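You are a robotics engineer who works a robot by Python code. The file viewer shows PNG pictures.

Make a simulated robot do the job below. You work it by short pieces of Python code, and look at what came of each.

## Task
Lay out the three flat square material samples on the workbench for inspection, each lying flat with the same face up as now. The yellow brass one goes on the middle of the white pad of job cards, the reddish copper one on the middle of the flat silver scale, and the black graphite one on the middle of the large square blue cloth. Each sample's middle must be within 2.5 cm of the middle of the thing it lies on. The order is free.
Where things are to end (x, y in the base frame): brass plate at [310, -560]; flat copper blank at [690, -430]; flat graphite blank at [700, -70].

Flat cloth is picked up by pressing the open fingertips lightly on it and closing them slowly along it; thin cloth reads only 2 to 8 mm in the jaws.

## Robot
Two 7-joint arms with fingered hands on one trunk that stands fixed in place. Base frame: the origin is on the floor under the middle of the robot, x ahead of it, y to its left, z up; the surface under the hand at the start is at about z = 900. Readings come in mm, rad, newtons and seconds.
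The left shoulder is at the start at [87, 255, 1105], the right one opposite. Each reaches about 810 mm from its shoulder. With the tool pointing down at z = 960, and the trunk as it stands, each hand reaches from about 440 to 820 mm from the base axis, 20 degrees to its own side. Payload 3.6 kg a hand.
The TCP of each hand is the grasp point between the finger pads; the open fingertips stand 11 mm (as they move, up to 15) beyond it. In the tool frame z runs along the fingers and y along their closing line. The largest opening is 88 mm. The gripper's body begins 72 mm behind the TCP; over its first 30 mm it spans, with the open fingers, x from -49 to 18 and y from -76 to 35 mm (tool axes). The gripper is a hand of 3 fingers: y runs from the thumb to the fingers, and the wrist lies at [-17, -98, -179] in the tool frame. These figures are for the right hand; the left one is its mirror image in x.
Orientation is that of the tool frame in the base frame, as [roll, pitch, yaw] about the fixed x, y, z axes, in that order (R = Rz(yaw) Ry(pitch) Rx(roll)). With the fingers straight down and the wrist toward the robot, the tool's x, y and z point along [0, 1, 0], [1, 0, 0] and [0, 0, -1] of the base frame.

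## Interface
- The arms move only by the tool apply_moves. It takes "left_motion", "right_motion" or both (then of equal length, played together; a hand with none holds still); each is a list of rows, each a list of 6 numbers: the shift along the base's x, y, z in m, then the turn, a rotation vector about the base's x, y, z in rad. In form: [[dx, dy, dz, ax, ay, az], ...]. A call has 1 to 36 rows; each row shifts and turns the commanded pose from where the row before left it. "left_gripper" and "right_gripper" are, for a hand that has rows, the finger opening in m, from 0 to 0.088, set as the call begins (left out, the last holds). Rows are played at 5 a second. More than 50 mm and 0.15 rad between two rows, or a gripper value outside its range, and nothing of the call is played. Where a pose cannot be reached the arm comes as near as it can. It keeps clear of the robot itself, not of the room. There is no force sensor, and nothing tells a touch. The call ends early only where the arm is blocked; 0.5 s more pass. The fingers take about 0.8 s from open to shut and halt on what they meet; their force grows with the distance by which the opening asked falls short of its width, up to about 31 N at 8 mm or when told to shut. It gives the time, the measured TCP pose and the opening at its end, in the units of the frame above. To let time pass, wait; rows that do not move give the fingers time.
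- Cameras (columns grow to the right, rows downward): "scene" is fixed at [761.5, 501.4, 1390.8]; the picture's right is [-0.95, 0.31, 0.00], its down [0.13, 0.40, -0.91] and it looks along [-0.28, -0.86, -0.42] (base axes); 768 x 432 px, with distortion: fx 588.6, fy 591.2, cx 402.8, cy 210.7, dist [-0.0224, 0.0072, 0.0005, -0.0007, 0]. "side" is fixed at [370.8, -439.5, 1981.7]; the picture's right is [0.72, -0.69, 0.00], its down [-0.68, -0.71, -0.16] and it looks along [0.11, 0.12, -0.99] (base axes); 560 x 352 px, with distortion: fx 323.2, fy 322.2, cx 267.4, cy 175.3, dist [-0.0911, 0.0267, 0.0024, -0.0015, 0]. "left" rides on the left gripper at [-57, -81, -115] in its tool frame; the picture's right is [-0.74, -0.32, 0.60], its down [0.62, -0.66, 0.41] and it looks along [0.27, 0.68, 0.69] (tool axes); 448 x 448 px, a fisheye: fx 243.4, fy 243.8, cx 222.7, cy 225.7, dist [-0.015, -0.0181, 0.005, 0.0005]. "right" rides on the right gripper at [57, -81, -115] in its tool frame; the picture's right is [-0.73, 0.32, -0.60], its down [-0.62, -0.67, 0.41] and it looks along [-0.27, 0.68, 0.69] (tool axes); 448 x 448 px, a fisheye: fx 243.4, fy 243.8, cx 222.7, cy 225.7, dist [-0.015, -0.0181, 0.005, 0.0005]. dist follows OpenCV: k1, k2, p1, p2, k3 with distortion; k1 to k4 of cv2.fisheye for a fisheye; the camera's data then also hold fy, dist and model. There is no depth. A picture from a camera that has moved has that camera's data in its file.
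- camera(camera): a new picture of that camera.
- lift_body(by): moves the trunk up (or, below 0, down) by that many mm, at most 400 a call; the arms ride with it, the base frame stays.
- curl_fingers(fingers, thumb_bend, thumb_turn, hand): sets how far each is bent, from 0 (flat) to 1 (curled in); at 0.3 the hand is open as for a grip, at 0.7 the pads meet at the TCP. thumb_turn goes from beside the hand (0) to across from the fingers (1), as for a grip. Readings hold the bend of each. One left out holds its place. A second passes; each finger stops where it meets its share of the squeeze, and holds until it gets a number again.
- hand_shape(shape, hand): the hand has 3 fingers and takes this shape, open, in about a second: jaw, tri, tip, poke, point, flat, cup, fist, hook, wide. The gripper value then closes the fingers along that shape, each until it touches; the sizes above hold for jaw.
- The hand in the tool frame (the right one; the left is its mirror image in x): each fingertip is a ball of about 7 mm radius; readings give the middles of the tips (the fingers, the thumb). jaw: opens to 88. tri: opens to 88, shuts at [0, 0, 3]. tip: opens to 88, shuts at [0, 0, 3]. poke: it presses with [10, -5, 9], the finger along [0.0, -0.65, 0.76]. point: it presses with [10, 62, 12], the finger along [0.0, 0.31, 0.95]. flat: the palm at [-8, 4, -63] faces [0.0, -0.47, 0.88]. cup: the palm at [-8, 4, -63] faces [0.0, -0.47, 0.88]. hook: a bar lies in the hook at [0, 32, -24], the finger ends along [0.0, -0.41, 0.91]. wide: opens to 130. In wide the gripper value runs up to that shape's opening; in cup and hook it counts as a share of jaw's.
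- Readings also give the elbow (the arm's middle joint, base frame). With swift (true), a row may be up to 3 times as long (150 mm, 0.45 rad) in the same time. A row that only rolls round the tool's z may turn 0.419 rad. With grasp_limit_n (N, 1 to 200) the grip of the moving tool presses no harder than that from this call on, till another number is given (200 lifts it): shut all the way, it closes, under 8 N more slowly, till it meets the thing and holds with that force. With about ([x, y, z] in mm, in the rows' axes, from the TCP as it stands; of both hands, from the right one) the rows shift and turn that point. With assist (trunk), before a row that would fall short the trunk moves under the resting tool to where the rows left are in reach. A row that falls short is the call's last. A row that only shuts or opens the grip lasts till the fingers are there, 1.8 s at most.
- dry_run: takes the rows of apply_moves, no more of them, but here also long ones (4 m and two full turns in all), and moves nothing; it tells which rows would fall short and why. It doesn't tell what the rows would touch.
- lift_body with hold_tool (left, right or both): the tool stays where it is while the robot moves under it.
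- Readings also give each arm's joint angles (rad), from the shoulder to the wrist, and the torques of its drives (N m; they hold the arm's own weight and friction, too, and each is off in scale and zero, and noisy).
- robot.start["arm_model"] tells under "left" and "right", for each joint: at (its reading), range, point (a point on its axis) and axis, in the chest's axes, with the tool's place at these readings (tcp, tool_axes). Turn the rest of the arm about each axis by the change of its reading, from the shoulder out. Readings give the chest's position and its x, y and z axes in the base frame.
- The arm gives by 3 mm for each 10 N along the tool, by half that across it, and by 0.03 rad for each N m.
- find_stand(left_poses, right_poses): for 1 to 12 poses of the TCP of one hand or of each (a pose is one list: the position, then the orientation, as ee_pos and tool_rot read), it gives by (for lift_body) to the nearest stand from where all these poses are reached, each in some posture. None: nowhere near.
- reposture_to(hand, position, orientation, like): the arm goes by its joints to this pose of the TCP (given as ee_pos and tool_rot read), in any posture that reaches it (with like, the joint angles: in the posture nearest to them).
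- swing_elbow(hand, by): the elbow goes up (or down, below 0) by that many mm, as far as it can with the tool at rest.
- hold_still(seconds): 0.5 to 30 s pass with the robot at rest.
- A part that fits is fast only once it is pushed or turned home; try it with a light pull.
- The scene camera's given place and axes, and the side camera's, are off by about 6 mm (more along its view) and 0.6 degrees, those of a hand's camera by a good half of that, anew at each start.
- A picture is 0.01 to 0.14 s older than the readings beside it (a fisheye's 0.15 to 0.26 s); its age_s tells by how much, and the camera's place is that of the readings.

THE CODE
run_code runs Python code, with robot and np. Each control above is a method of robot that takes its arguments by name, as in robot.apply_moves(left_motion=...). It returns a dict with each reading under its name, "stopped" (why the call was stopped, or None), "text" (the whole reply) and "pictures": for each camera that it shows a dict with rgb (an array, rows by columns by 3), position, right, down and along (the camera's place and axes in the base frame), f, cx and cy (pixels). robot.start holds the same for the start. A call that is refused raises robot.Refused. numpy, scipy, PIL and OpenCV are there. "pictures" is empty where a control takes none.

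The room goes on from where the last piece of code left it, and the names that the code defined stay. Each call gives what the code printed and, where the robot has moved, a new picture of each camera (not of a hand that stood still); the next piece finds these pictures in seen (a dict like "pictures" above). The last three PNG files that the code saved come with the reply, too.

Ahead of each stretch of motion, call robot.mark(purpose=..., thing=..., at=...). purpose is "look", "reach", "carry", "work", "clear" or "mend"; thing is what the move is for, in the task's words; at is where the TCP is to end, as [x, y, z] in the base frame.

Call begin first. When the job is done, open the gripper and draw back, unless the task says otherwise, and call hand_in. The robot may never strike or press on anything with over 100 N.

Request:
begin()

```text
The code runs in /workdir/runs/start0.
t: 0.0
left_ee_pos: [475.4, -48.7, 1270.8]
left_tool_rot: [-3.14, -0.002, 1.571]
left_opening: 87.8
left_shape: jaw
left_bend: [0.3, 0.3, 0.97]
left_fingertips: [[-10.0, 51.2, 3.4], [10.1, 51.0, 3.2], [-0.3, -50.7, 1.3]]
left_joint angles: [2.304, -0.084, -1.051, 1.182, 1.264, -2.014, 1.173]
left_joint torques: [11.41, 3.38, 3.57, -1.03, -0.42, 0.22, -0.07]
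left_elbow: [341.6, 203.1, 1281.7]
right_ee_pos: [320.2, -474.5, 1088.7]
right_tool_rot: [-3.141, -0.001, 1.572]
right_opening: 87.5
right_shape: jaw
right_bend: [0.3, 0.3, 0.97]
right_fingertips: [[10.1, 50.9, 2.6], [-9.1, 51.0, 3.3], [0.2, -51.0, 0.8]]
right_joint angles: [-0.12, 1.239, 1.279, 2.234, 1.606, -1.932, 0.367]
right_joint torques: [0.7, 8.69, 3.14, -1.84, -0.36, 0.4, 0.04]
right_elbow: [75.2, -557.2, 1032.1]
trunk travel left (down, up): [-250.0, 507.0]
chest position: [70.9, -1.8, 1107.7]
chest axes: [[0.9843, 0.0003, -0.1765], [0.0, 1.0, 0.0016], [0.1765, -0.0016, 0.9843]]
at 0 s; pictures: scene, right, left, side
```

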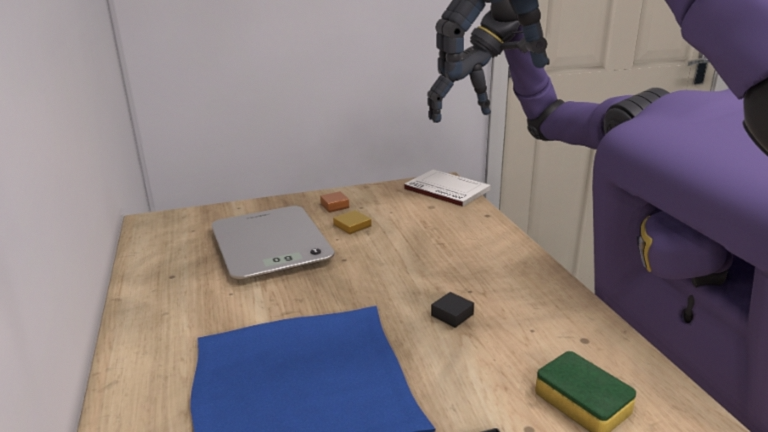

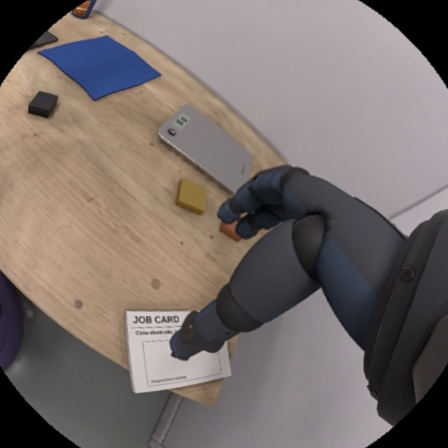

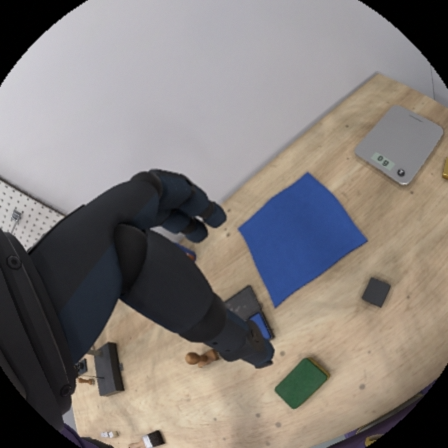

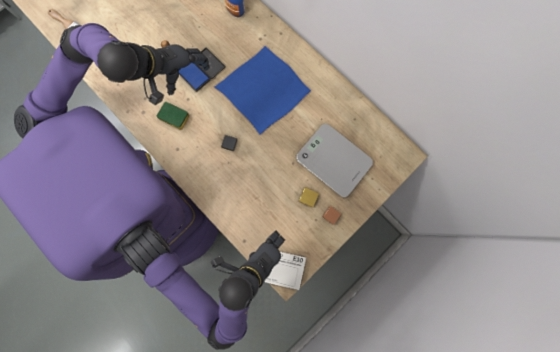

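```python
from PIL import Image
import cv2, os
S=robot.start
print(S.keys())
for k,p in S['pictures'].items():
    print(k,{a:(b if a!='rgb' else b.shape) for a,b in p.items()})
print(S['arm_model'])
def crop(img,x0,y0,x1,y1,s,name):
    im=Image.fromarray(img[y0:y1,x0:x1]).resize(((x1-x0)*s,(y1-y0)*s),Image.BICUBIC); im.save(name)
P=S['pictures']
crop(P['scene']['rgb'],190,150,510,350,4,'a.png')
crop(P['side']['rgb'],200,30,400,310,4,'b.png')
crop(P['right']['rgb'],0,0,300,420,3,'c.png')
```

```text
dict_keys(['stopped', 'text', 't', 'left_ee_pos', 'left_tool_rot', 'left_opening', 'left_shape', 'left_bend', 'left_fingertips', 'left_joint angles', 'left_joint torques', 'left_elbow', 'right_ee_pos', 'right_tool_rot', 'right_opening', 'right_shape', 'right_bend', 'right_fingertips', 'right_joint angles', 'right_joint torques', 'right_elbow', 'trunk travel left (down, up)', 'chest position', 'chest axes', 'pictures', 'arm_model'])
scene {'position': array([ 761.5,  501.4, 1390.8]), 'right': array([-0.9495,  0.3137,  0.    ]), 'down': array([ 0.1332,  0.4031, -0.9054]), 'along': array([-0.284 , -0.8597, -0.4246]), 'f': 588.6, 'cx': 402.8, 'cy': 210.7, 'fy': 591.2, 'dist': array([-0.0224,  0.0072,  0.0005, -0.0007,  0.    ]), 'model': 'radial', 'age_s': 0.054, 'rgb': (432, 768, 3)}
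right {'position': array([ 241.2, -417.2, 1204.2]), 'right': array([ 0.3198, -0.7347,  0.5981]), 'down': array([-0.6647, -0.6239, -0.411 ]), 'along': array([ 0.6751, -0.2662, -0.688 ]), 'f': 243.4, 'cx': 222.7, 'cy': 225.7, 'fy': 243.8, 'dist': array([-0.015 , -0.0181,  0.005 ,  0.0005]), 'model': 'fisheye', 'age_s': 0.177, 'rgb': (448, 448, 3)}
left {'position': array([ 393.1, -105.5, 1385.1]), 'right': array([-0.3186, -0.7339, -0.5998]), 'down': array([-0.6665,  0.6234, -0.4088]), 'along': array([ 0.6741,  0.2696, -0.6877]), 'f': 243.4, 'cx': 222.7, 'cy': 225.7, 'fy': 243.8, 'dist': array([-0.015 , -0.0181,  0.005 ,  0.0005]), 'model': 'fisheye', 'age_s': 0.234, 'rgb': (448, 448, 3)}
side {'position': array([ 370.8, -439.5, 1981.7]), 'right': array([ 0.7202, -0.6937,  0.    ]), 'down': array([-0.6843, -0.7104, -0.1645]), 'along': array([ 0.1141,  0.1185, -0.9864]), 'f': 323.2, 'cx': 267.4, 'cy': 175.3, 'fy': 322.2, 'dist': array([-0.0911,  0.0267,  0.0024, -0.0015,  0.    ]), 'model': 'radial', 'age_s': 0.072, 'rgb': (352, 560, 3)}
{'left': {'at': [2.30331, -0.08447, -1.05104, 1.18194, 1.26414, -2.01498, 1.17338], 'range': [[-1.15192, 2.96706], [-0.40143, 2.56563], [-2.56563, 2.56563], [0.03491, 2.51327], [-2.86234, 2.86234], [-2.00713, 2.00713], [-3.00197, 3.00197]], 'point': [[16.6, 188.3, 0.2], [16.6, 256.4, 0.1], [85.8, 248.5, 62.6], [235.8, 205.1, 218.0], [252.8, 135.8, 283.2], [237.3, -27.1, 391.0], [277.8, -27.2, 353.6]], 'axis': [[-0.0003, -1.0, 0.0016], [-0.671, 0.0013, 0.7414], [-0.7388, 0.0836, -0.6687], [0.5512, -0.4961, -0.6709], [0.0788, 0.8314, -0.55], [-0.6256, -0.3883, -0.6767], [-0.7347, 0.0016, 0.6784]], 'slides': [False, False, False, False, False, False, False], 'tcp': [365.5, -44.2, 232.4], 'tool_axes': [[0.0002, 1.0, -0.0021], [0.9839, 0.0002, 0.1785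], [0.1785, -0.0021, -0.9839]]}, 'right': {'at': [-0.1213, 1.23936, 1.27915, 2.23437, 1.60605, -1.93208, 0.36634], 'range': [[-1.15192, 2.96706], [-0.40143, 2.56563], [-2.56563, 2.56563], [0.03491, 2.51327], [-2.86234, 2.86234], [-2.00713, 2.00713], [-3.00197, 3.00197]], 'point': [[16.5, -184.8, 0.7], [16.5, -252.9, 0.8], [12.9, -341.4, -29.3], [15.9, -557.1, -74.3], [52.7, -553.2, 15.0], [117.9, -487.0, 187.4], [158.3, -487.1, 150.1]], 'axis': [[-0.0003, -1.0, 0.0016], [-0.993, 0.0005, 0.118], [-0.0387, -0.946, -0.3217], [-0.919, -0.0927, 0.3831], [0.3329, 0.338, 0.8803], [0.2434, -0.9327, 0.2661], [0.7346, -0.0019, -0.6785]], 'slides': [False, False, False, False, False, False, False], 'tcp': [246.0, -470.7, 28.7], 'tool_axes': [[-0.0004, 1.0, -0.0032], [0.984, 0.001, 0.1783], [0.1783, -0.0031, -0.984]]}}
at 0 s; pictures: a.png, b.png, c.png
```

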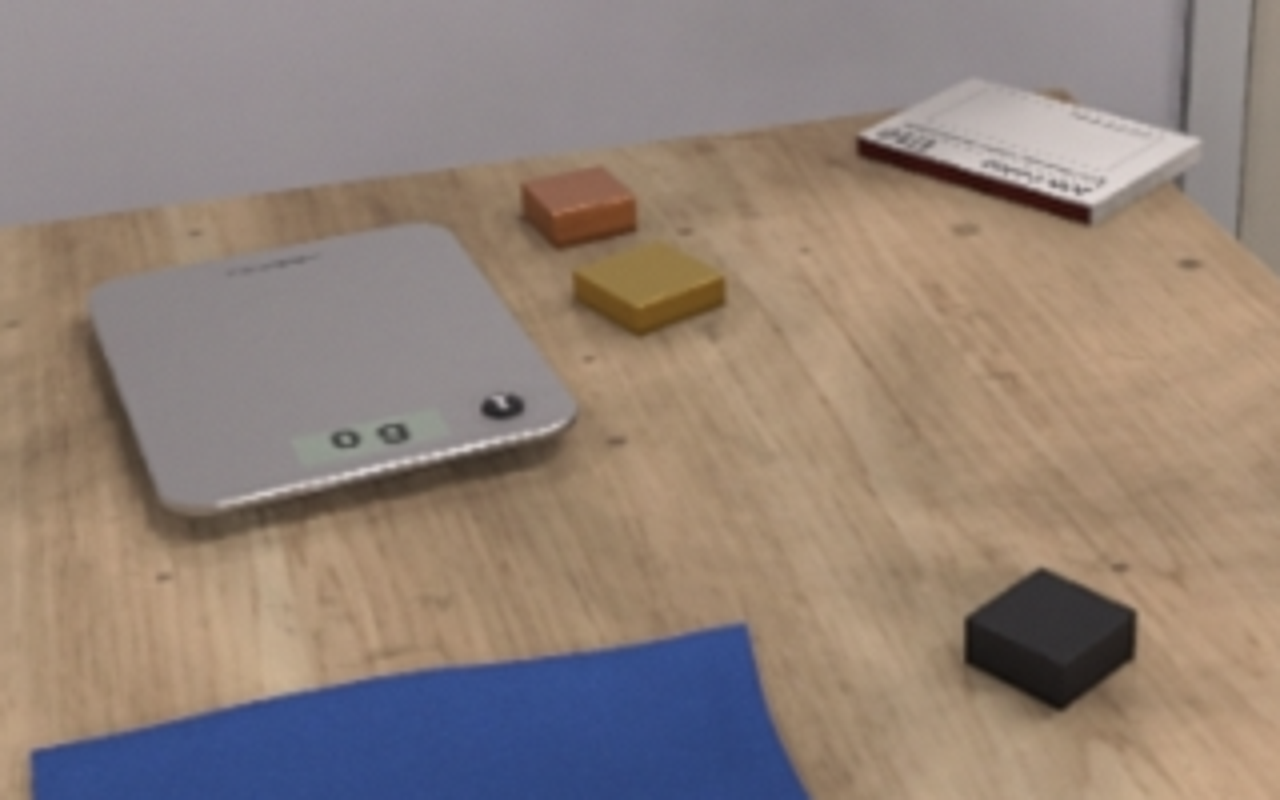

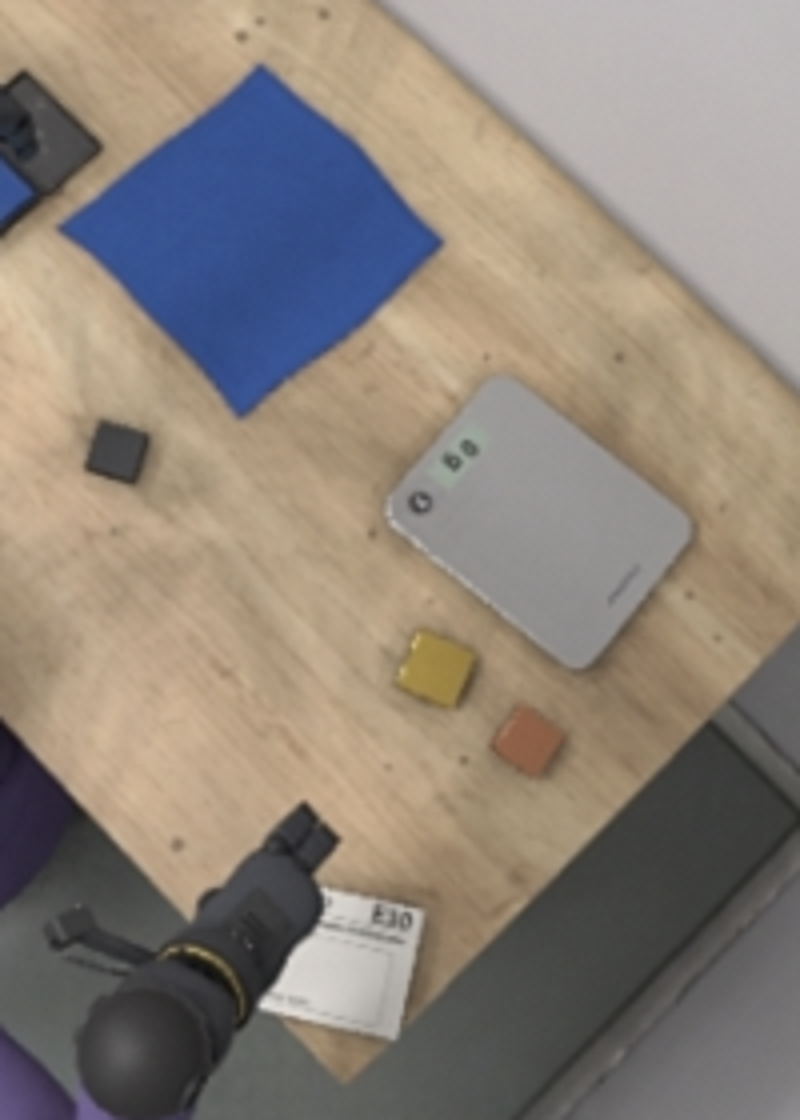

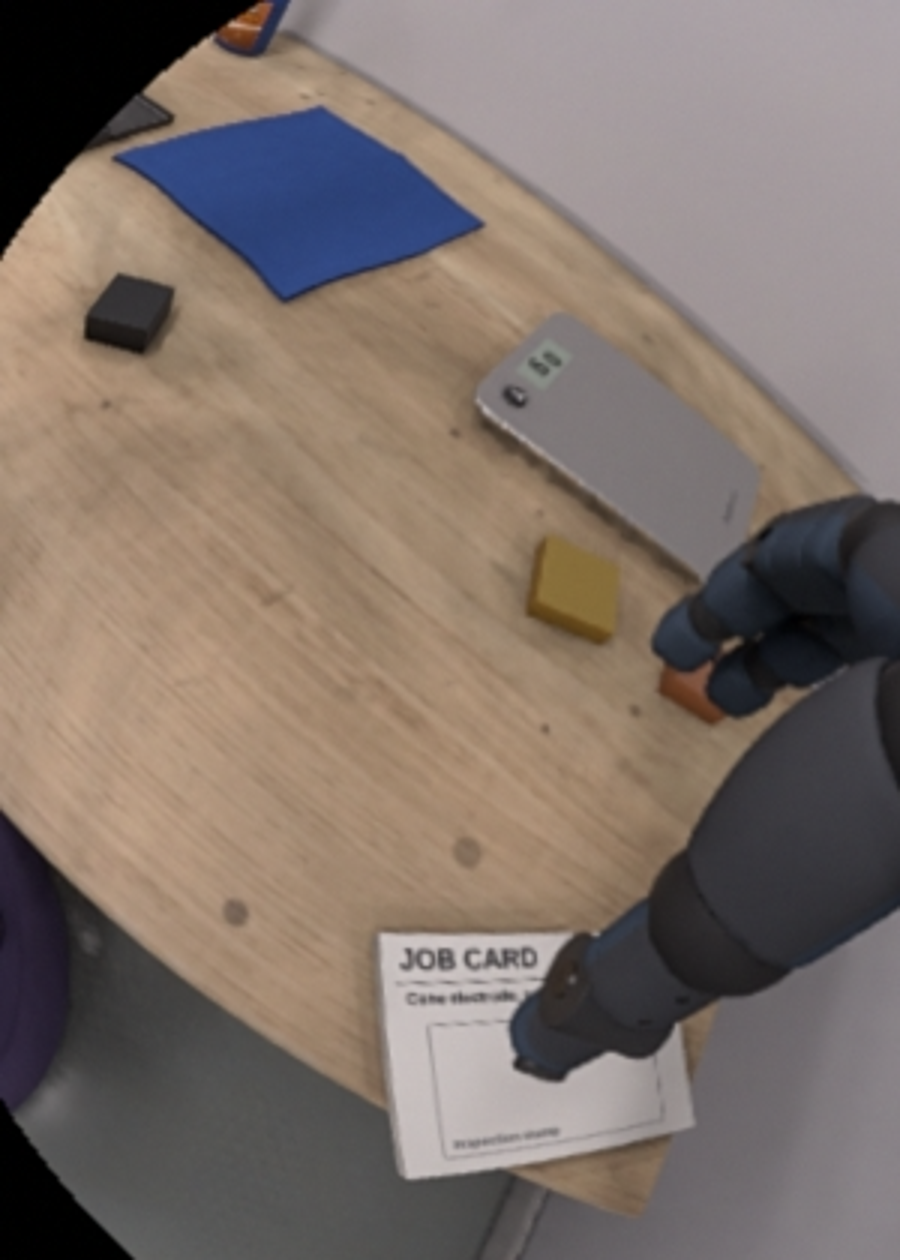

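```python
def K(p): return np.array([[p['f'],0,p['cx']],[0,p['fy'],p['cy']],[0,0,1.]])
def Rm(p): return np.array([p['right'],p['down'],p['along']],float)
def ray(p,uv):
    uv=np.array(uv,float).reshape(-1,1,2)
    if p['model']=='fisheye': n=cv2.fisheye.undistortPoints(uv,K(p),np.array(p['dist'],float)[:4])
    else: n=cv2.undistortPoints(uv,K(p),np.array(p['dist'],float))
    n=n.reshape(-1,2); d=np.c_[n,np.ones(len(n))]@Rm(p)
    return d/np.linalg.norm(d,axis=1)[:,None]
def onz(p,uv,z):
    d=ray(p,uv); o=np.array(p['position']); return o+d*((z-o[2])/d[:,2])[:,None]
def proj(p,X):
    X=np.array(X,float).reshape(-1,3); c=(X-np.array(p['position']))@Rm(p).T
    if p['model']=='fisheye': u,_=cv2.fisheye.projectPoints(c.reshape(-1,1,3),np.zeros(3),np.zeros(3),K(p),np.array(p['dist'],float)[:4])
    else: u,_=cv2.projectPoints(c,np.zeros(3),np.zeros(3),K(p),np.array(p['dist'],float))
    return u.reshape(-1,2)
def tri(obs):
    A=np.zeros((3,3));b=np.zeros(3)
    for p,uv in obs:
        d=ray(p,uv)[0];M=np.eye(3)-np.outer(d,d);A+=M;b+=M@np.array(p['position'])
    X=np.linalg.solve(A,b)
    return X,[np.round(proj(p,X)[0]-uv,1) for p,uv in obs]
def tiles(lst,name,s=10,half=24):
    ims=[]
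    for img,(u,v) in lst:
        x0=int(u)-half;y0=int(v)-half
        im=Image.fromarray(img).crop((x0,y0,x0+2*half,y0+2*half)).resize((2*half*s,2*half*s),Image.BICUBIC)
        ims.append(np.array(im)); print('tile origin',x0,y0)
    Image.fromarray(np.hstack(ims)).save(name)
tiles([(P['scene']['rgb'],(352,221)),(P['scene']['rgb'],(335,202)),(P['scene']['rgb'],(452,309))],'a.png')
tiles([(P['side']['rgb'],(309,197)),(P['side']['rgb'],(332,215)),(P['side']['rgb'],(229,143))],'b.png')
tiles([(P['right']['rgb'],(192,197)),(P['right']['rgb'],(43,104)),(P['left']['rgb'],(376,292))],'c.png')
```

```text
tile origin 328 197
tile origin 311 178
tile origin 428 285
tile origin 285 173
tile origin 308 191
tile origin 205 119
tile origin 168 173
tile origin 19 80
tile origin 352 268
at 0 s; pictures: a.png, b.png, c.png
```

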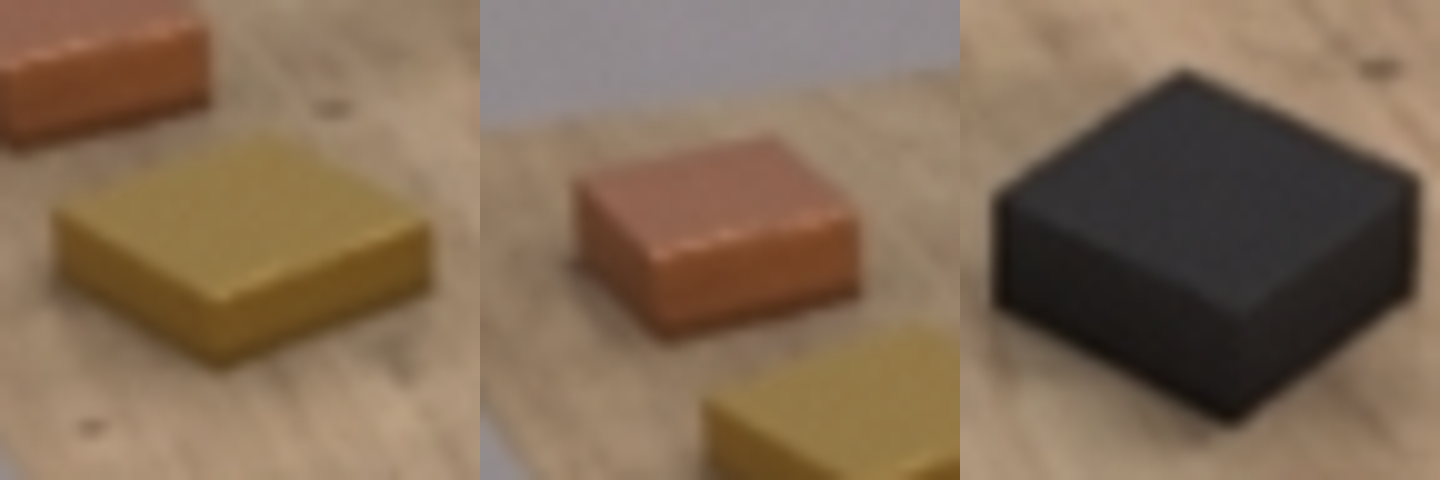

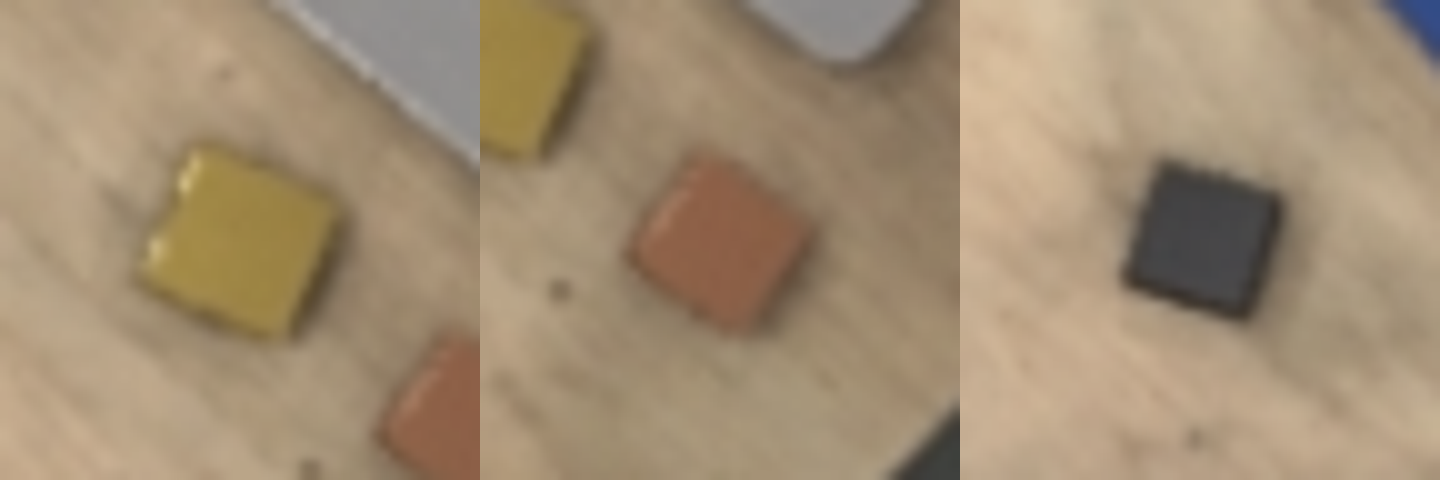

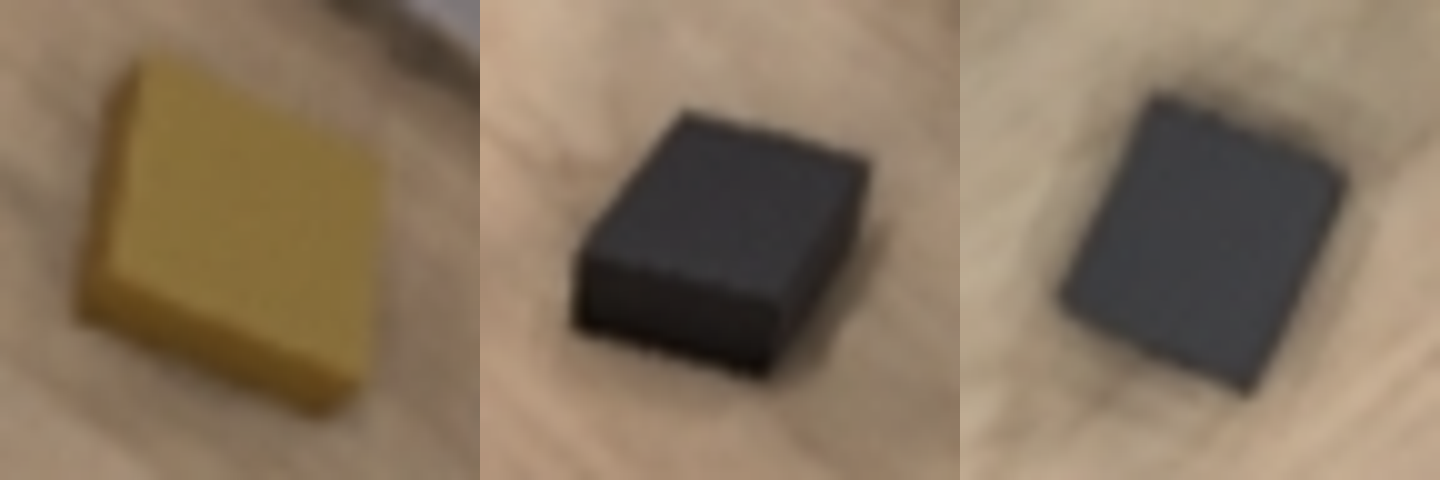

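```python
def T(o,pts,k=0,s=10,w=480): return np.array([[o[0]+(x-k*w)/s-.5,o[1]+y/s-.5] for x,y in pts])
obs={
'brass':{'scene':T((328,197),[(52,210),(267,128),(434,217),(220,302)]),
 'side':T((285,173),[(196,140),(345,203),(288,342),(138,280)]),
 'right':T((168,173),[(148,42),(388,160),(366,383),(110,274)])},
'copper':{'scene':T((311,178),[(572,180),(772,135),(860,210),(660,260)],1),
 'side':T((308,191),[(700,146),(816,225),(745,340),(626,258)],1)},
'graph':{'scene':T((428,285),[(994,200),(1185,66),(1422,178),(1240,318)],2),
 'side':T((205,119),[(1160,158),(1284,193),(1250,315),(1124,281)],2),
 'right':T((19,80),[(684,109),(873,160),(778,302),(578,254)],1),
 'left':T((352,268),[(1152,92),(1350,173),(1252,398),(1058,300)],2)}}
np.set_printoptions(precision=1,suppress=True,linewidth=160)
for n,o in obs.items():
    print(n)
    for c,uv in o.items():
        X=onz(P[c],uv,917); print(c,X[:,:2].ravel(),'ctr',X.mean(0),'sides',np.linalg.norm(X-np.roll(X,1,0),axis=1))
    ob=[(P[c],proj(P[c],onz(P[c],uv,917).mean(0))[0]) for c,uv in o.items()]
    print('tri',tri(ob))
```

```text
brass
scene [ 577.  -470.6  530.6 -492.9  510.7 -445.6  556.4 -424. ] ctr [ 543.7 -458.3  917. ] sides [50.9 51.5 51.3 50.5]
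side [ 555.6 -423.5  576.4 -472.9  530.  -492.3  508.8 -443.3] ctr [ 542.7 -458.   917. ] sides [50.8 53.6 50.3 53.4]
right [ 549.8 -422.4  567.4 -469.   521.4 -486.7  503.  -441.4] ctr [ 535.4 -454.9  917. ] sides [50.5 49.8 49.3 48.9]
tri (array([ 542.3, -457.5,  914.5]), [array([0.9, 1.3]), array([-0.3,  0. ]), array([ 2. , -0.6])])
copper
scene [ 580.4 -578.1  537.3 -587.9  529.  -545.6  571.6 -534.5] ctr [ 554.6 -561.5  917. ] sides [44.5 44.2 43.1 44. ]
side [ 572.4 -525.9  581.4 -571.   537.6 -580.9  528.5 -534.7] ctr [ 555.  -553.1  917. ] sides [44.8 46.  45.  47.1]
tri (array([ 555.3, -553. ,  920.4]), [array([0.5, 0.1]), array([ 0.2, -0.1])])
graph
scene [ 504.5 -149.5  465.6 -173.   444.6 -135.4  482.5 -112.2] ctr [ 474.3 -142.5  917. ] sides [43.3 45.4 43.  44.4]
side [ 487.3 -106.9  509.4 -145.6  471.8 -169.1  449.  -130.5] ctr [ 479.4 -138.   917. ] sides [45.  44.5 44.3 44.8]
right [ 483.8 -107.4  504.4 -144.8  466.9 -166.3  445.5 -130.2] ctr [ 475.2 -137.2  917. ] sides [44.5 42.7 43.2 42. ]
left [ 501.1 -145.1  462.7 -166.8  440.7 -128.1  480.1 -108. ] ctr [ 471.2 -137.   917. ] sides [42.6 44.1 44.5 44.3]
tri (array([ 475.1, -138.2,  918.5]), [array([0.7, 0.9]), array([-0.9,  0.8]), array([ 0.4, -0.4]), array([-0.7, -2.2])])
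at 0 s; pictures: none, as the robot has not moved
```

```python
crop(P['scene']['rgb'],395,160,505,220,12,'a.png')
crop(P['left']['rgb'],220,60,448,420,4,'b.png')
crop(P['right']['rgb'],60,260,260,420,6,'c.png')
```

```text
at 0 s; pictures: a.png, b.png, c.png
```

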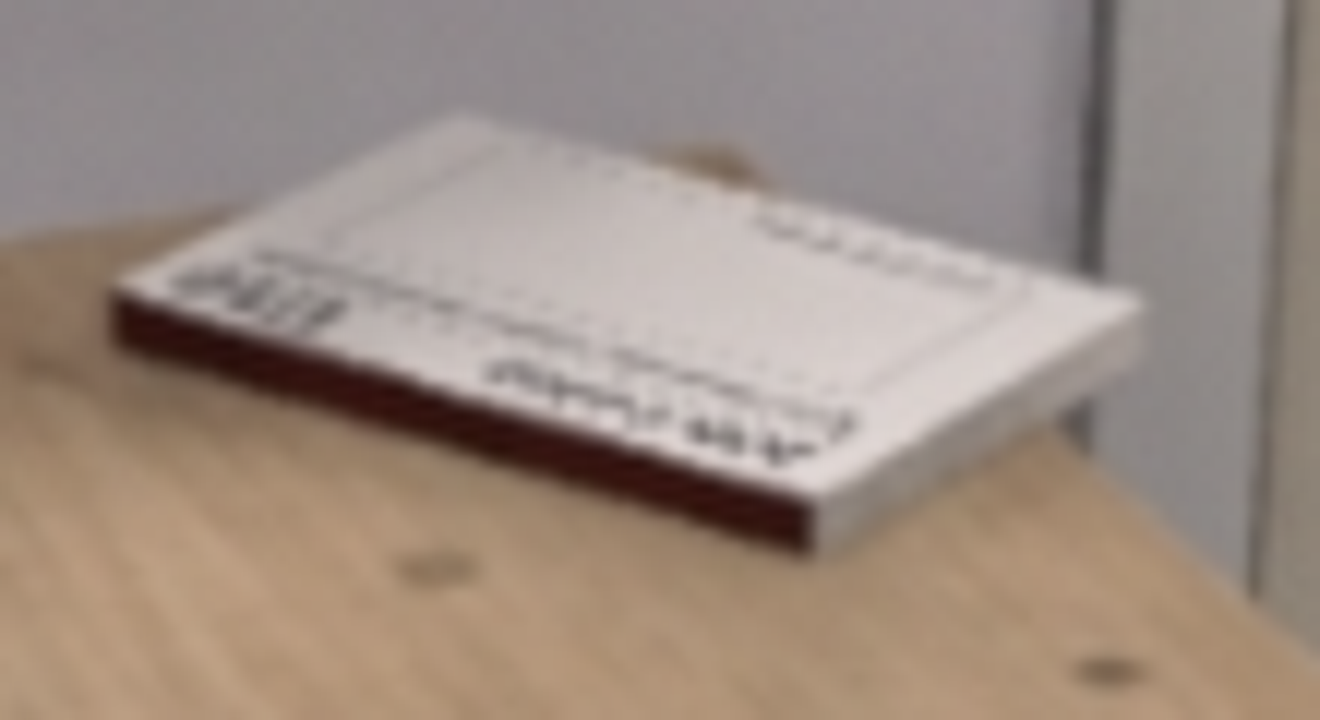

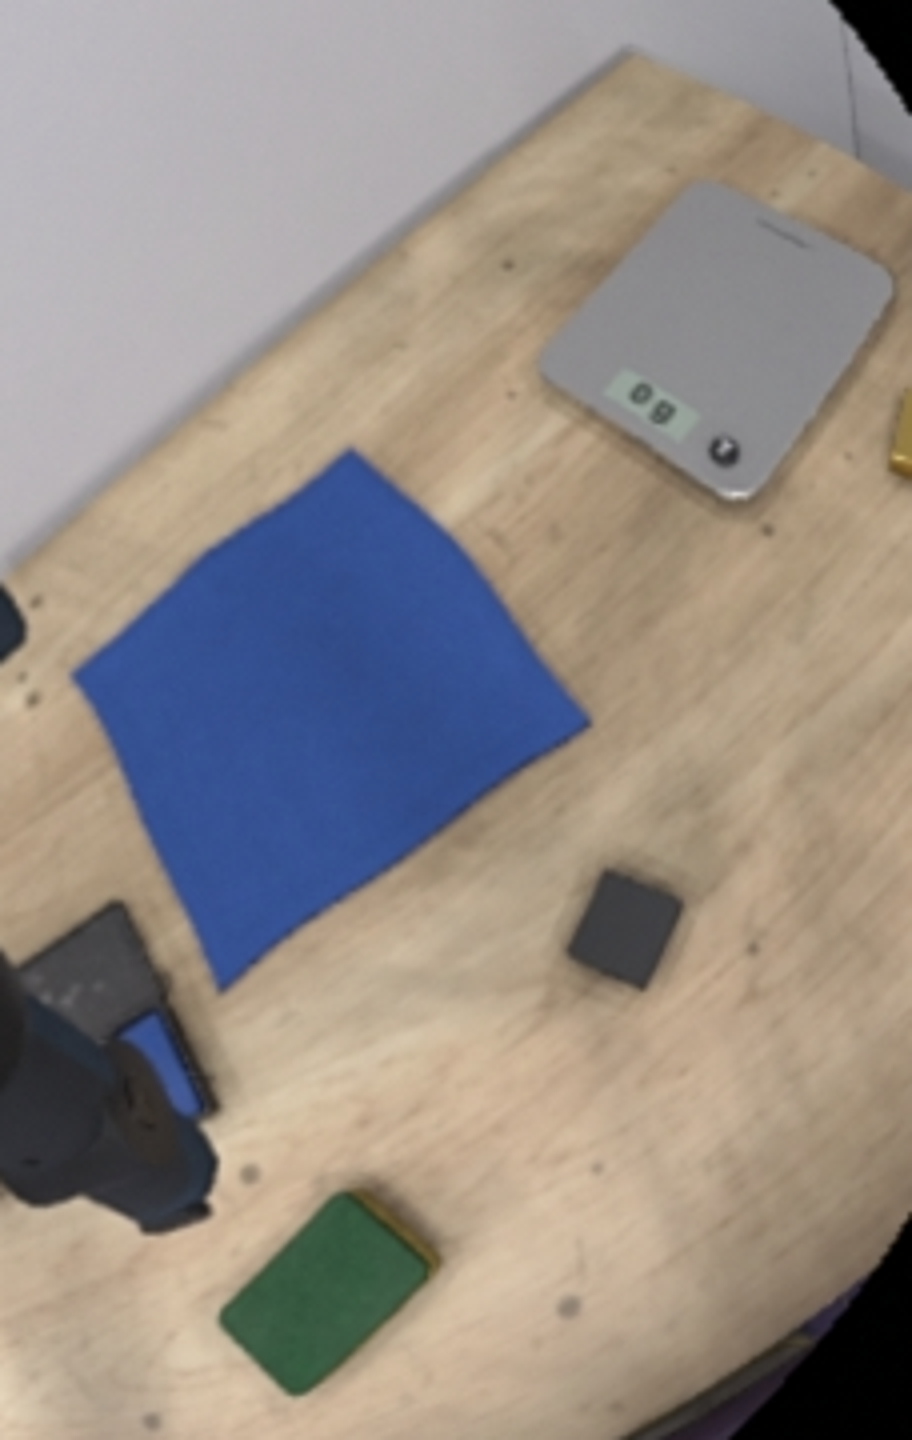

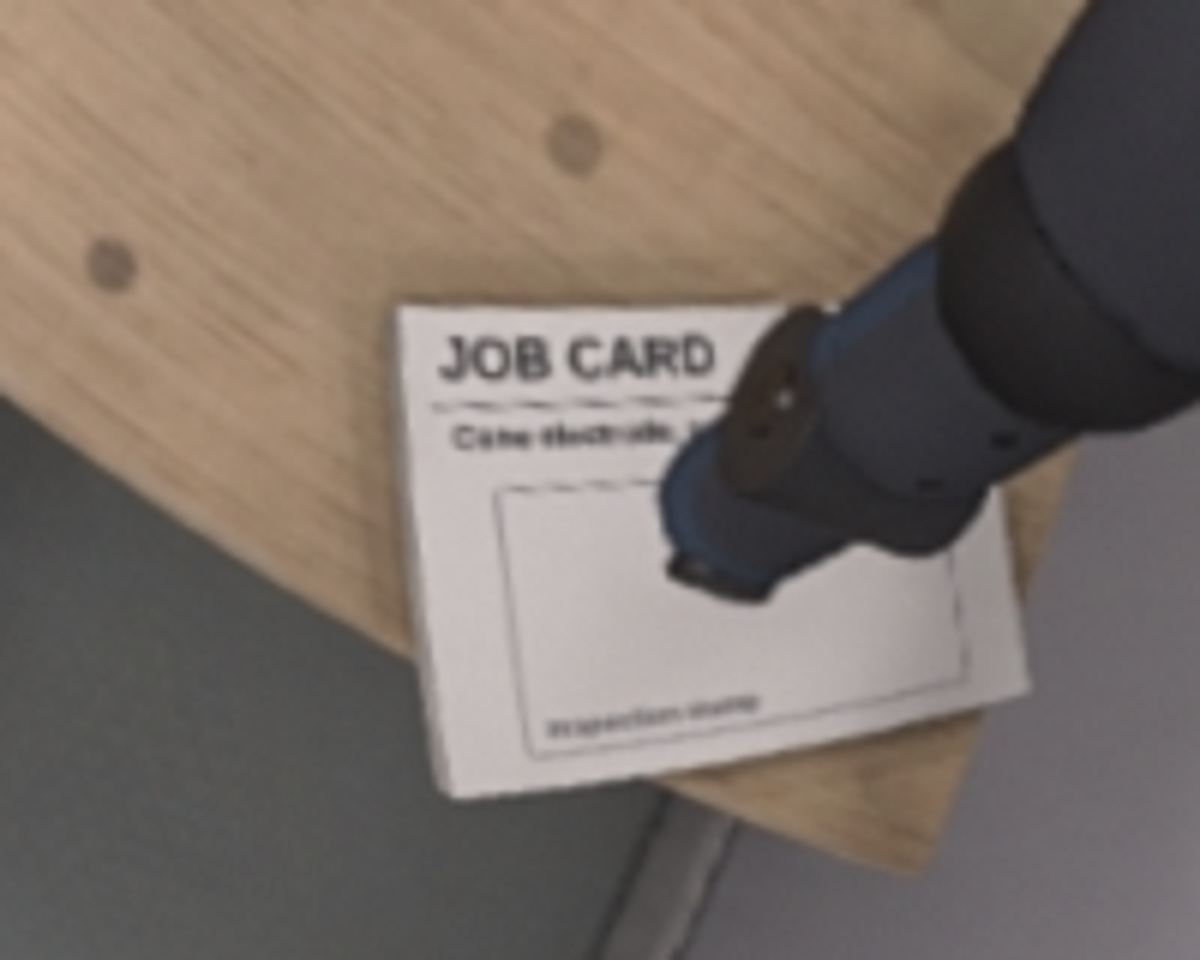

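```python
from scipy.optimize import least_squares
from scipy.spatial.transform import Rotation as Rot
def C(o,s): return lambda x,y: np.array([o[0]+x/s-.5,o[1]+y/s-.5])
sa=C((190,150),4); sb=C((200,30),4); rc=C((0,0),3); lb=C((220,60),4); sa2=C((395,160),12); rc2=C((60,260),6)
pts={ # name:(height class, obs)
'A':('t',{'scene':sa(616,441),'side':sb(373,533),'right':rc(456,433),'left':lb(767,529)}),
'B':('t',{'scene':sa(685,231),'side':sb(463,760),'right':rc(635,711)}),
'C':('t',{'scene':sa(1189,263),'side':sb(177,844),'right':rc2(112,265)}),
'D':('t',{'scene':sa(965,229),'right':rc2(575,144)}),
'E':('t',{'scene':sa(1120,567),'side':sb(114,531),'right':rc(106,405),'left':lb(753,947)}),
'F':('t',{'scene':sa(164,577),'side':sb(487,356),'left':lb(511,394)}),
'G':('t',{'side':sb(619,356),'left':lb(508,264),'scene':sa(12,324)}),
'H':('t',{'scene':sa(588,358),'right':rc(540,512),'left':lb(849,456)}),
'I':('t',{'scene':sa(804,249),'right':rc(545,728),'side':sb(388,767)}),
'c1':('f',{'scene':sa(746,625),'side':sb(242,417),'right':rc(284,300),'left':lb(592,722)}),
'c2':('f',{'scene':sa(32,752),'side':sb(443,242),'right':rc(484,225),'left':lb(351,448)}),
'c3':('f',{'side':sb(261,65),'right':rc(322,106),'left':lb(73,677)}),
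'c4':('f',{'side':sb(60,229),'right':rc(113,158),'left':lb(221,993)}),
'btn':('f',{'scene':sa(502,405),'side':sb(420,502),'right':rc(515,396),'left':lb(724,451)}),
'disp0':('f',{'scene':sa(345,439),'side':sb(469,448),'left':lb(640,393)}),
'p1':('p',{'scene':sa2(818,497),'right':rc2(400,307)}),
'p2':('p',{'scene':sa2(108,287),'side':sb(427,908)}),
'p3':('p',{'scene':sa2(460,113),'side':sb(397,1039),'right':rc2(1030,690)}),
'p4':('p',{'scene':sa2(1146,298),'right':rc2(452,799)}),
}
cams=['scene','side','right','left']
def adj(p,d):
    q=dict(p); q['position']=np.array(p['position'])+d[:3]; R=Rot.from_rotvec(d[3:]).as_matrix()
    for k in ('right','down','along'): q[k]=R@np.array(p[k])
    return q
def box(b,z):
    x,y,a,w,h=b; c,s=np.cos(a),np.sin(a)
    top=np.array([[x+w/2*(c*i-s*j),y+w/2*(s*i+c*j),z+h] for i,j in [(1,1),(1,-1),(-1,-1),(-1,1)]])
    bot=top.copy();bot[:,2]=z; return top,bot
bot_obs={'brass':{'scene':T((328,197),[(54,274),(220,371),(434,283)]),'right':T((168,173),[(76,316),(322,420)])},
'copper':{'scene':T((311,178),[(665,343),(862,292)],1)},
'graph':{'scene':T((428,285),[(994,302),(1232,428),(1414,292)],2),'right':T((19,80),[(572,328),(768,380)],1)}}
names=list(pts)
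x0=np.r_[np.zeros(24),900,912,np.concatenate([tri([(P[c],uv) for c,uv in pts[n][1].items()])[0] for n in names]),
 [542,-458,.42,51,15],[555,-553,.22,45,18],[475,-138,.54,44,18]]
def unpack(x):
    Q={c:adj(P[c],x[6*i:6*i+6]) for i,c in enumerate(cams)}
    X=x[26:26+3*len(names)].reshape(-1,3); B=x[26+3*len(names):].reshape(3,5)
    return Q,x[24],x[25],X,B
def res(x):
    Q,zt,zp,X,B=unpack(x); r=[]
    for i,c in enumerate(cams):
        k=1 if i<2 else .55
        r+=list(x[6*i:6*i+3]/(4.5*k))+list(x[6*i+3:6*i+6]/(.007*k))
    for n,Xi in zip(names,X):
        cl,o=pts[n]
        for c,uv in o.items(): r+=list((proj(Q[c],Xi)[0]-uv)/.4)
        if cl=='t': r.append((Xi[2]-zt)/.2)
        if cl=='p': r.append((Xi[2]-zp)/.3)
    for n,b in zip(obs,B):
        top,bot=box(b,zt)
        for O,Y in ((obs,top),(bot_obs,bot)):
            for c,uvs in O[n].items():
                pr=proj(Q[c],Y)
                for uv in uvs:
                    d=pr-uv; r+=list(d[np.argmin((d**2).sum(1))]/.5)
    return np.array(r)
sol=least_squares(res,x0,x_scale='jac',loss='soft_l1')
Q,zt,zp,X,B=unpack(sol.x)
cov=np.linalg.inv(sol.jac.T@sol.jac); sd=np.sqrt(np.diag(cov))
print('rms',np.sqrt(np.mean(sol.fun**2)),'zt',zt,sd[24],'zp',zp)
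np.set_printoptions(precision=3)
print(sol.x[:24].reshape(4,6))
for n,Xi in zip(names,X): print(n,Xi.round(1))
print(B, sd[-15:].reshape(3,5))
print('pad',X[-4:].mean(0),'cloth',X[9:13].mean(0))
```

```text
rms 6.062142975262967 zt 898.2114462982123 3.3694846725196266 zp 909.7634773181971
[[-0.171 -0.685 -2.404  0.002 -0.001 -0.004]
 [-0.512 -0.966  0.606  0.002  0.003  0.003]
 [-2.631  0.097  2.648 -0.002 -0.001 -0.001]
 [ 3.436  0.399 -1.608  0.002  0.     0.003]]
A [ 584.8 -336.7  898.2]
B [ 504.3 -526.9  898.2]
C [ 285.  -413.2  898.2]
D [ 372.5 -484.6  898.2]
E [ 426.2 -182.5  898.2]
F [ 770.1 -292.2  898.2]
G [ 824.3 -400.   898.3]
H [ 579.3 -411.6  898.2]
I [ 455.4 -486.8  898.2]
c1 [ 572.6 -184.8  902.3]
c2 [ 818.9 -190.6  901.6]
c3 [820.2  49.  904.9]
c4 [577.6  58.6 900.1]
btn [ 629.1 -347.   916.8]
disp0 [ 694.1 -342.   915.8]
p1 [ 312.6 -467.   909.7]
p2 [ 395.2 -589.2  909.7]
p3 [ 306.4 -647.5  909.8]
p4 [ 224.6 -524.1  909.8]
[[ 540.159 -456.729    0.396   50.55    14.423]
 [ 552.106 -551.951    0.205   43.742   17.714]
 [ 474.573 -135.678    0.518   43.123   18.62 ]] [[2.953 2.268 0.01  0.51  0.559]
 [3.074 2.683 0.016 0.853 0.779]
 [2.702 1.923 0.009 0.405 0.57 ]]
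pad [ 309.704 -556.93   909.764] cloth [697.313 -66.94  902.233]
at 0 s; pictures: none, as the robot has not moved
```

```python
for n,Xi in zip(names,X):
    print(n,{c:(proj(Q[c],Xi)[0]-uv).round(1).tolist() for c,uv in pts[n][1].items()})
print(np.argsort(-abs(sol.fun))[:6],np.sort(-abs(sol.fun))[:6],len(sol.fun))
print(onz(Q['scene'],[sa(12,324)],zt))
# scale outline
sc=onz(Q['side'],[sb(500,362),sb(703,528),sb(580,680),sb(378,512)],916); print(sc,sc.mean(0))
```

```text
A {'scene': [0.0, -0.3], 'side': [0.0, 0.1], 'right': [-0.0, -0.3], 'left': [0.0, 0.0]}
B {'scene': [0.3, -0.2], 'side': [0.2, -0.1], 'right': [0.1, -0.2]}
C {'scene': [0.1, 0.1], 'side': [0.4, 0.1], 'right': [-0.1, -0.0]}
D {'scene': [0.2, -0.1], 'right': [0.1, -0.1]}
E {'scene': [-0.1, -0.1], 'side': [0.2, 0.1], 'right': [-0.0, -0.4], 'left': [0.3, 0.5]}
F {'scene': [-0.0, -0.5], 'side': [0.0, -0.0], 'left': [-0.3, 0.3]}
G {'side': [-0.5, 11.1], 'left': [13.5, -0.0], 'scene': [-0.4, 33.9]}
H {'scene': [0.3, -0.2], 'right': [0.0, -0.0], 'left': [-0.4, -0.2]}
I {'scene': [0.2, 0.1], 'right': [0.2, 0.1], 'side': [0.1, -0.3]}
c1 {'scene': [0.1, 0.0], 'side': [-0.4, 0.3], 'right': [0.4, 0.0], 'left': [-0.2, -0.0]}
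c2 {'scene': [0.1, 0.0], 'side': [0.4, -0.2], 'right': [0.3, 0.0], 'left': [-0.1, 0.4]}
c3 {'side': [-0.0, 0.0], 'right': [-0.2, 0.0], 'left': [-0.0, -0.2]}
c4 {'side': [-0.4, -0.0], 'right': [0.1, 0.1], 'left': [0.0, -0.1]}
btn {'scene': [0.3, 0.1], 'side': [0.1, 0.1], 'right': [0.1, -0.0], 'left': [-0.1, -0.1]}
disp0 {'scene': [0.0, -0.0], 'side': [0.2, -0.2], 'left': [0.1, 0.1]}
p1 {'scene': [-0.1, -0.2], 'right': [-0.1, 0.0]}
p2 {'scene': [-0.2, -0.1], 'side': [-0.6, 0.1]}
p3 {'scene': [-0.3, -0.1], 'side': [-0.1, 0.1], 'right': [-0.1, 0.1]}
p4 {'scene': [-0.0, 0.2], 'right': [0.0, 0.0]}
[ 73  70  69 236 138  18] [-84.672 -33.724 -27.84   -1.688  -1.409  -1.388] 249
[[ 822.285 -527.042  898.211]]
[[ 767.679 -306.138  916.   ]
 [ 788.422 -529.413  916.   ]
 [ 618.539 -546.18   916.   ]
 [ 597.161 -328.108  916.   ]] [ 692.95 -427.46  916.  ]
at 0 s; pictures: none, as the robot has not moved
```

```python
del pts['G'][1]['scene']
sol=least_squares(res,sol.x,x_scale='jac')
Q,zt,zp,X,B=unpack(sol.x)
cov=np.linalg.inv(sol.jac.T@sol.jac); sd=np.sqrt(np.diag(cov))
print('rms',np.sqrt(np.mean(sol.fun**2)),'zt',zt,sd[24],'zp',zp)
print(sol.x[:24].reshape(4,6))
for n,Xi in zip(names,X): print(n,Xi.round(1))
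print(B)
print('pad',X[-4:].mean(0),'cloth',X[9:13].mean(0))
def Rtool(yaw,tilt=0.):
    # yaw: heading of the tool's y (thumb->fingers) in the base frame
    R0=np.array([[0,1,0],[1,0,0],[0,0,-1.]]).T
    return Rot.from_euler('z',yaw).as_matrix()@Rot.from_euler('y',tilt).as_matrix()@R0
def pose(p,R): return list(map(float,p))+list(Rot.from_matrix(R).as_euler('xyz'))
for nm,p,yaws in [('brass',[540,-457,912],[.396,.396-np.pi/2]),('pad',[310,-558,925],[.396,0,-.6,.396-np.pi/2]),('cu',[552,-552,912],[.205,.205-np.pi/2]),('scale',[692,-428,930],[.205,.1,-.5,.205-np.pi/2]),('gr',[475,-136,912],[.518,.518-np.pi/2]),('cloth',[698,-68,915],[.518,0,.3])]:
    for y in yaws:
        try: print(nm,round(y,2),robot.find_stand(right_poses=[pose(p,Rtool(y))])['text'])
        except Exception as e: print(nm,y,e)
```

```text
rms 0.5108285523285125 zt 897.972176925325 2.5888430343579363 zp 909.2655153063447
[[-0.693 -0.877 -3.182  0.001 -0.003 -0.005]
 [-1.905 -0.458  1.333  0.001  0.002  0.003]
 [-2.687  0.243  2.337 -0.002 -0.001 -0.001]
 [ 3.472  0.161 -1.777  0.003 -0.     0.004]]
A [ 585.  -336.5  897.9]
B [ 504.3 -526.7  897.9]
C [ 285.1 -412.9  898. ]
D [ 372.6 -484.3  897.9]
E [ 426.5 -182.2  897.9]
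F [ 770.1 -292.   897.9]
G [ 856.7 -373.6  898. ]
H [ 579.4 -411.4  897.9]
I [ 455.4 -486.6  898. ]
c1 [ 572.7 -184.5  902.2]
c2 [ 818.8 -190.3  901.9]
c3 [820.8  49.7 904.7]
c4 [577.9  59.  899.9]
btn [ 629.1 -346.8  916.8]
disp0 [ 694.  -341.5  916.1]
p1 [ 312.7 -466.7  909.2]
p2 [ 395.2 -589.5  909.2]
p3 [ 306.3 -647.3  909.3]
p4 [ 224.6 -523.8  909.3]
[[ 540.108 -456.515    0.397   50.551   14.551]
 [ 552.029 -551.952    0.203   43.75    17.804]
 [ 474.771 -135.384    0.517   43.168   18.603]]
pad [ 309.703 -556.852  909.266] cloth [697.55  -66.512 902.187]
brass 0.4 by: 0.0
brass -1.17 by: 0.0
pad 0.4 by: 0.0
pad 0 by: 0.0
pad -0.6 by: 0.0
pad -1.17 by: 0.0
cu 0.2 by: -100.0
cu -1.37 by: 0.0
scale 0.2 by: -200.0
scale 0.1 by: -200.0
scale -0.5 by: -200.0
scale -1.37 by: -200.0
gr 0.52 by: 0.0
gr -1.05 by: 0.0
cloth 0.52 by: -200.0
cloth 0 by: 0.0
cloth 0.3 by: -200.0
at 0 s; pictures: scene, side
```

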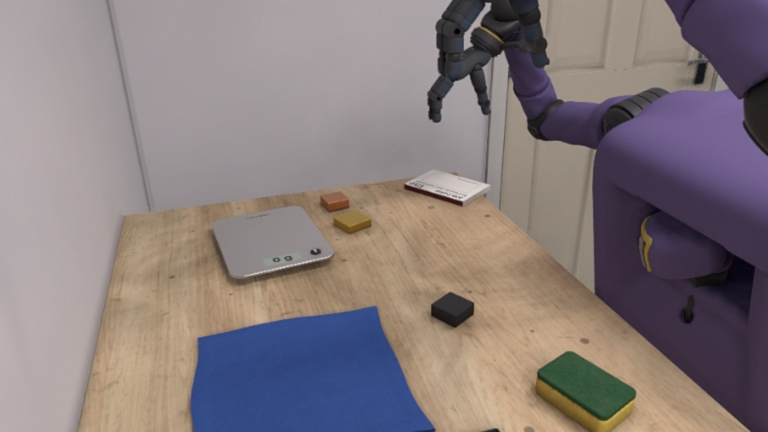

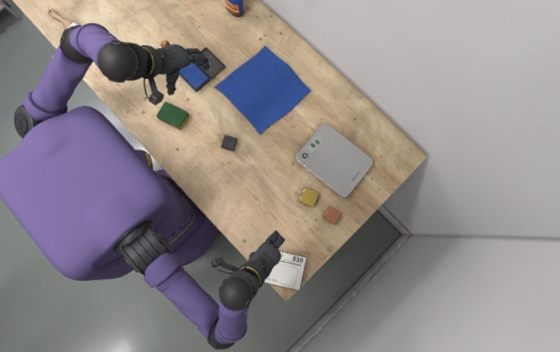

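```python
AM=S['arm_model']
def fk(q,side='right',st=None,full=False):
    st=st or S
    m=AM[side]; R=np.eye(3); t=np.zeros(3); pts_=[]
    for i in range(7):
        a=np.array(m['axis'][i]); a=a/np.linalg.norm(a); p=np.array(m['point'][i])
        pts_.append(R@p+t)
        Ri=Rot.from_rotvec(a*(q[i]-m['at'][i])).as_matrix()
        t=R@(p-Ri@p)+t; R=R@Ri
    Cx=np.array(st['chest axes']).T; c=np.array(st['chest position'])
    pos=Cx@(R@np.array(m['tcp'])+t)+c; Rt=Cx@R@np.array(m['tool_axes']).T
    if full: return pos,Rt,[Cx@p+c for p in pts_]
    return pos,Rt
def ik(p,R,q0,side='right',st=None):
    rg=np.array(AM[side]['range'])
    def f(q):
        a,b=fk(q,side,st); return np.r_[(a-p),300*Rot.from_matrix(b@R.T).as_rotvec(),0.5*(q-q0)]
    s=least_squares(f,np.clip(q0,rg[:,0]+.03,rg[:,1]-.03),bounds=(rg[:,0]+.02,rg[:,1]-.02))
    return s.x,np.linalg.norm(s.fun[:6])
print(fk(S['right_joint angles'])[0],S['right_ee_pos'])
def cur(st,side='right'): return np.array(st[side+'_ee_pos'],float),Rot.from_euler('xyz',st[side+'_tool_rot']).as_matrix()
def row(p0,R0,p1,R1): return list((np.array(p1)-p0)/1000)+list(Rot.from_matrix(R1@R0.T).as_rotvec())
p0,R0=cur(S)
for nm,p,yaws in [('brass',[540,-457,910],[.396,.396-np.pi/2]),('cu',[552,-552,912],[.205,.205-np.pi/2]),('scale',[692,-428,930],[.205,-.25,-.5,.205-np.pi/2]),('gr',[475,-136,912],[.518,.518-np.pi/2]),('cloth',[698,-68,915],[.518,0,.3])]:
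    for y in yaws:
        q,e=ik(np.array(p),Rtool(y),np.array(S['right_joint angles']))
        print(nm,round(y,2),q.round(2),round(e,1),fk(q,full=True)[2][3].round())
        print('   ',robot.dry_run(right_motion=[row(p0,R0,p,Rtool(y))])['text'])
```

```text
[ 318.151 -472.531 1092.   ] [320.2, -474.5, 1088.7]
brass 0.4 [-0.94  1.78  0.98  1.66  1.77 -0.78 -0.19] 0.0 [ 173. -555. 1129.]
    every row is in reach
right fingertips at the last pose, as now bent (base frame): [[583.0, -427.0, 909.0], [590.0, -445.0, 909.0], [492.0, -475.0, 911.0]]
brass -1.17 [ 0.99  0.95 -0.59  1.81  0.52 -1.99  1.47] 0.0 [ 246. -499.  989.]
    every row is in reach
right fingertips at the last pose, as now bent (base frame): [[568.0, -499.0, 909.0], [550.0, -507.0, 909.0], [520.0, -409.0, 911.0]]
cu 0.2 [-0.98  1.78  1.01  1.38  1.87 -0.81 -0.3 ] 0.0 [ 174. -555. 1126.]
    every row is in reach
right fingertips at the last pose, as now bent (base frame): [[599.0, -530.0, 911.0], [603.0, -550.0, 911.0], [501.0, -561.0, 913.0]]
cu -1.37 [ 0.89  0.73 -0.14  1.52  0.08 -1.96  1.1 ] 0.0 [ 264. -460.  947.]
    every row is in reach
right fingertips at the last pose, as now bent (base frame): [[572.0, -598.0, 911.0], [552.0, -603.0, 911.0], [541.0, -501.0, 913.0]]
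scale 0.2 [-1.13  2.32  1.04  1.01  1.99 -0.75 -0.14] 0.0 [ 313. -467. 1151.]
    every row is in reach
right fingertips at the last pose, as now bent (base frame): [[739.0, -406.0, 929.0], [743.0, -426.0, 929.0], [641.0, -437.0, 931.0]]
scale -0.25 [-1.13  2.3   1.1   1.17  1.44 -0.86  0.7 ] 0.0 [ 311. -469. 1152.]
    every row is in reach
right fingertips at the last pose, as now bent (base frame): [[743.0, -430.0, 929.0], [738.0, -449.0, 929.0], [642.0, -414.0, 931.0]]
scale -0.5 [-1.13  2.35  1.1   1.19  1.29 -0.99  1.04] 0.0 [ 319. -459. 1154.]
    every row is in reach
right fingertips at the last pose, as now bent (base frame): [[741.0, -442.0, 929.0], [731.0, -460.0, 929.0], [647.0, -402.0, 931.0]]
scale -1.37 [-1.13  2.55  1.02  1.03  1.32 -1.44  1.8 ] 21.3 [ 354. -409. 1162.]
    right hand would fall short: row 1 (row 1: joint 1, 2 at its end (1 is at the shoulder); short by 16.0 mm and 0.052 rad; another posture of the arm reaches the last pose; with assist the robot looks for a place from which the rows are in reach)
right fingertips at the last pose, as now bent (base frame): [[712.0, -474.0, 929.0], [692.0, -479.0, 929.0], [681.0, -377.0, 931.0]]
gr 0.52 [-1.13  2.31  1.22  2.23  1.04 -0.96  1.09] 0.0 [ 312. -468. 1155.]
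    every row is in reach
right fingertips at the last pose, as now bent (base frame): [[514.0, -101.0, 911.0], [524.0, -118.0, 911.0], [430.0, -160.0, 913.0]]
gr -1.05 [-1.13  2.55  1.29  2.15  1.32 -1.78  2.55] 58.8 [ 354. -407. 1169.]
    right hand would fall short: row 1 (row 1: joint 4 at its end (1 is at the shoulder); short by 299.0 mm and 0.75 rad; another posture of the arm reaches the last pose; with assist the robot looks for a place from which the rows are in reach)
right fingertips at the last pose, as now bent (base frame): [[508.0, -174.0, 911.0], [491.0, -184.0, 911.0], [449.0, -90.0, 913.0]]
cloth 0.52 [-1.13  2.55  1.16  1.57  1.39 -0.62  0.63] 91.5 [ 354. -408. 1165.]
    right hand would fall short: row 1 (row 1: joint 1, 2 at its end (1 is at the shoulder); short by 97.0 mm and 0.07 rad; another posture of the arm reaches the last pose; with assist the robot looks for a place from which the rows are in reach)
right fingertips at the last pose, as now bent (base frame): [[737.0, -33.0, 914.0], [747.0, -50.0, 914.0], [653.0, -92.0, 916.0]]
cloth 0 [-1.13  2.55  1.19  1.66  1.1  -0.88  1.3 ] 107.6 [ 354. -407. 1166.]
    right hand would fall short: row 1 (row 1: joint 1, 2 at its end (1 is at the shoulder); short by 119.0 mm and 0.0 rad; another posture of the arm reaches the last pose; with assist the robot looks for a place from which the rows are in reach)
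right fingertips at the last pose, as now bent (base frame): [[748.0, -57.0, 914.0], [748.0, -77.0, 914.0], [646.0, -67.0, 916.0]]
cloth 0.3 [-1.13  2.55  1.17  1.61  1.22 -0.72  0.95] 95.6 [ 354. -408. 1166.]
    right hand would fall short: row 1 (row 1: joint 1, 2 at its end (1 is at the shoulder); short by 104.0 mm and 0.052 rad; another posture of the arm reaches the last pose; with assist the robot looks for a place from which the rows are in reach)
right fingertips at the last pose, as now bent (base frame): [[743.0, -42.0, 914.0], [749.0, -61.0, 914.0], [649.0, -82.0, 916.0]]
at 0 s; pictures: scene, side
```

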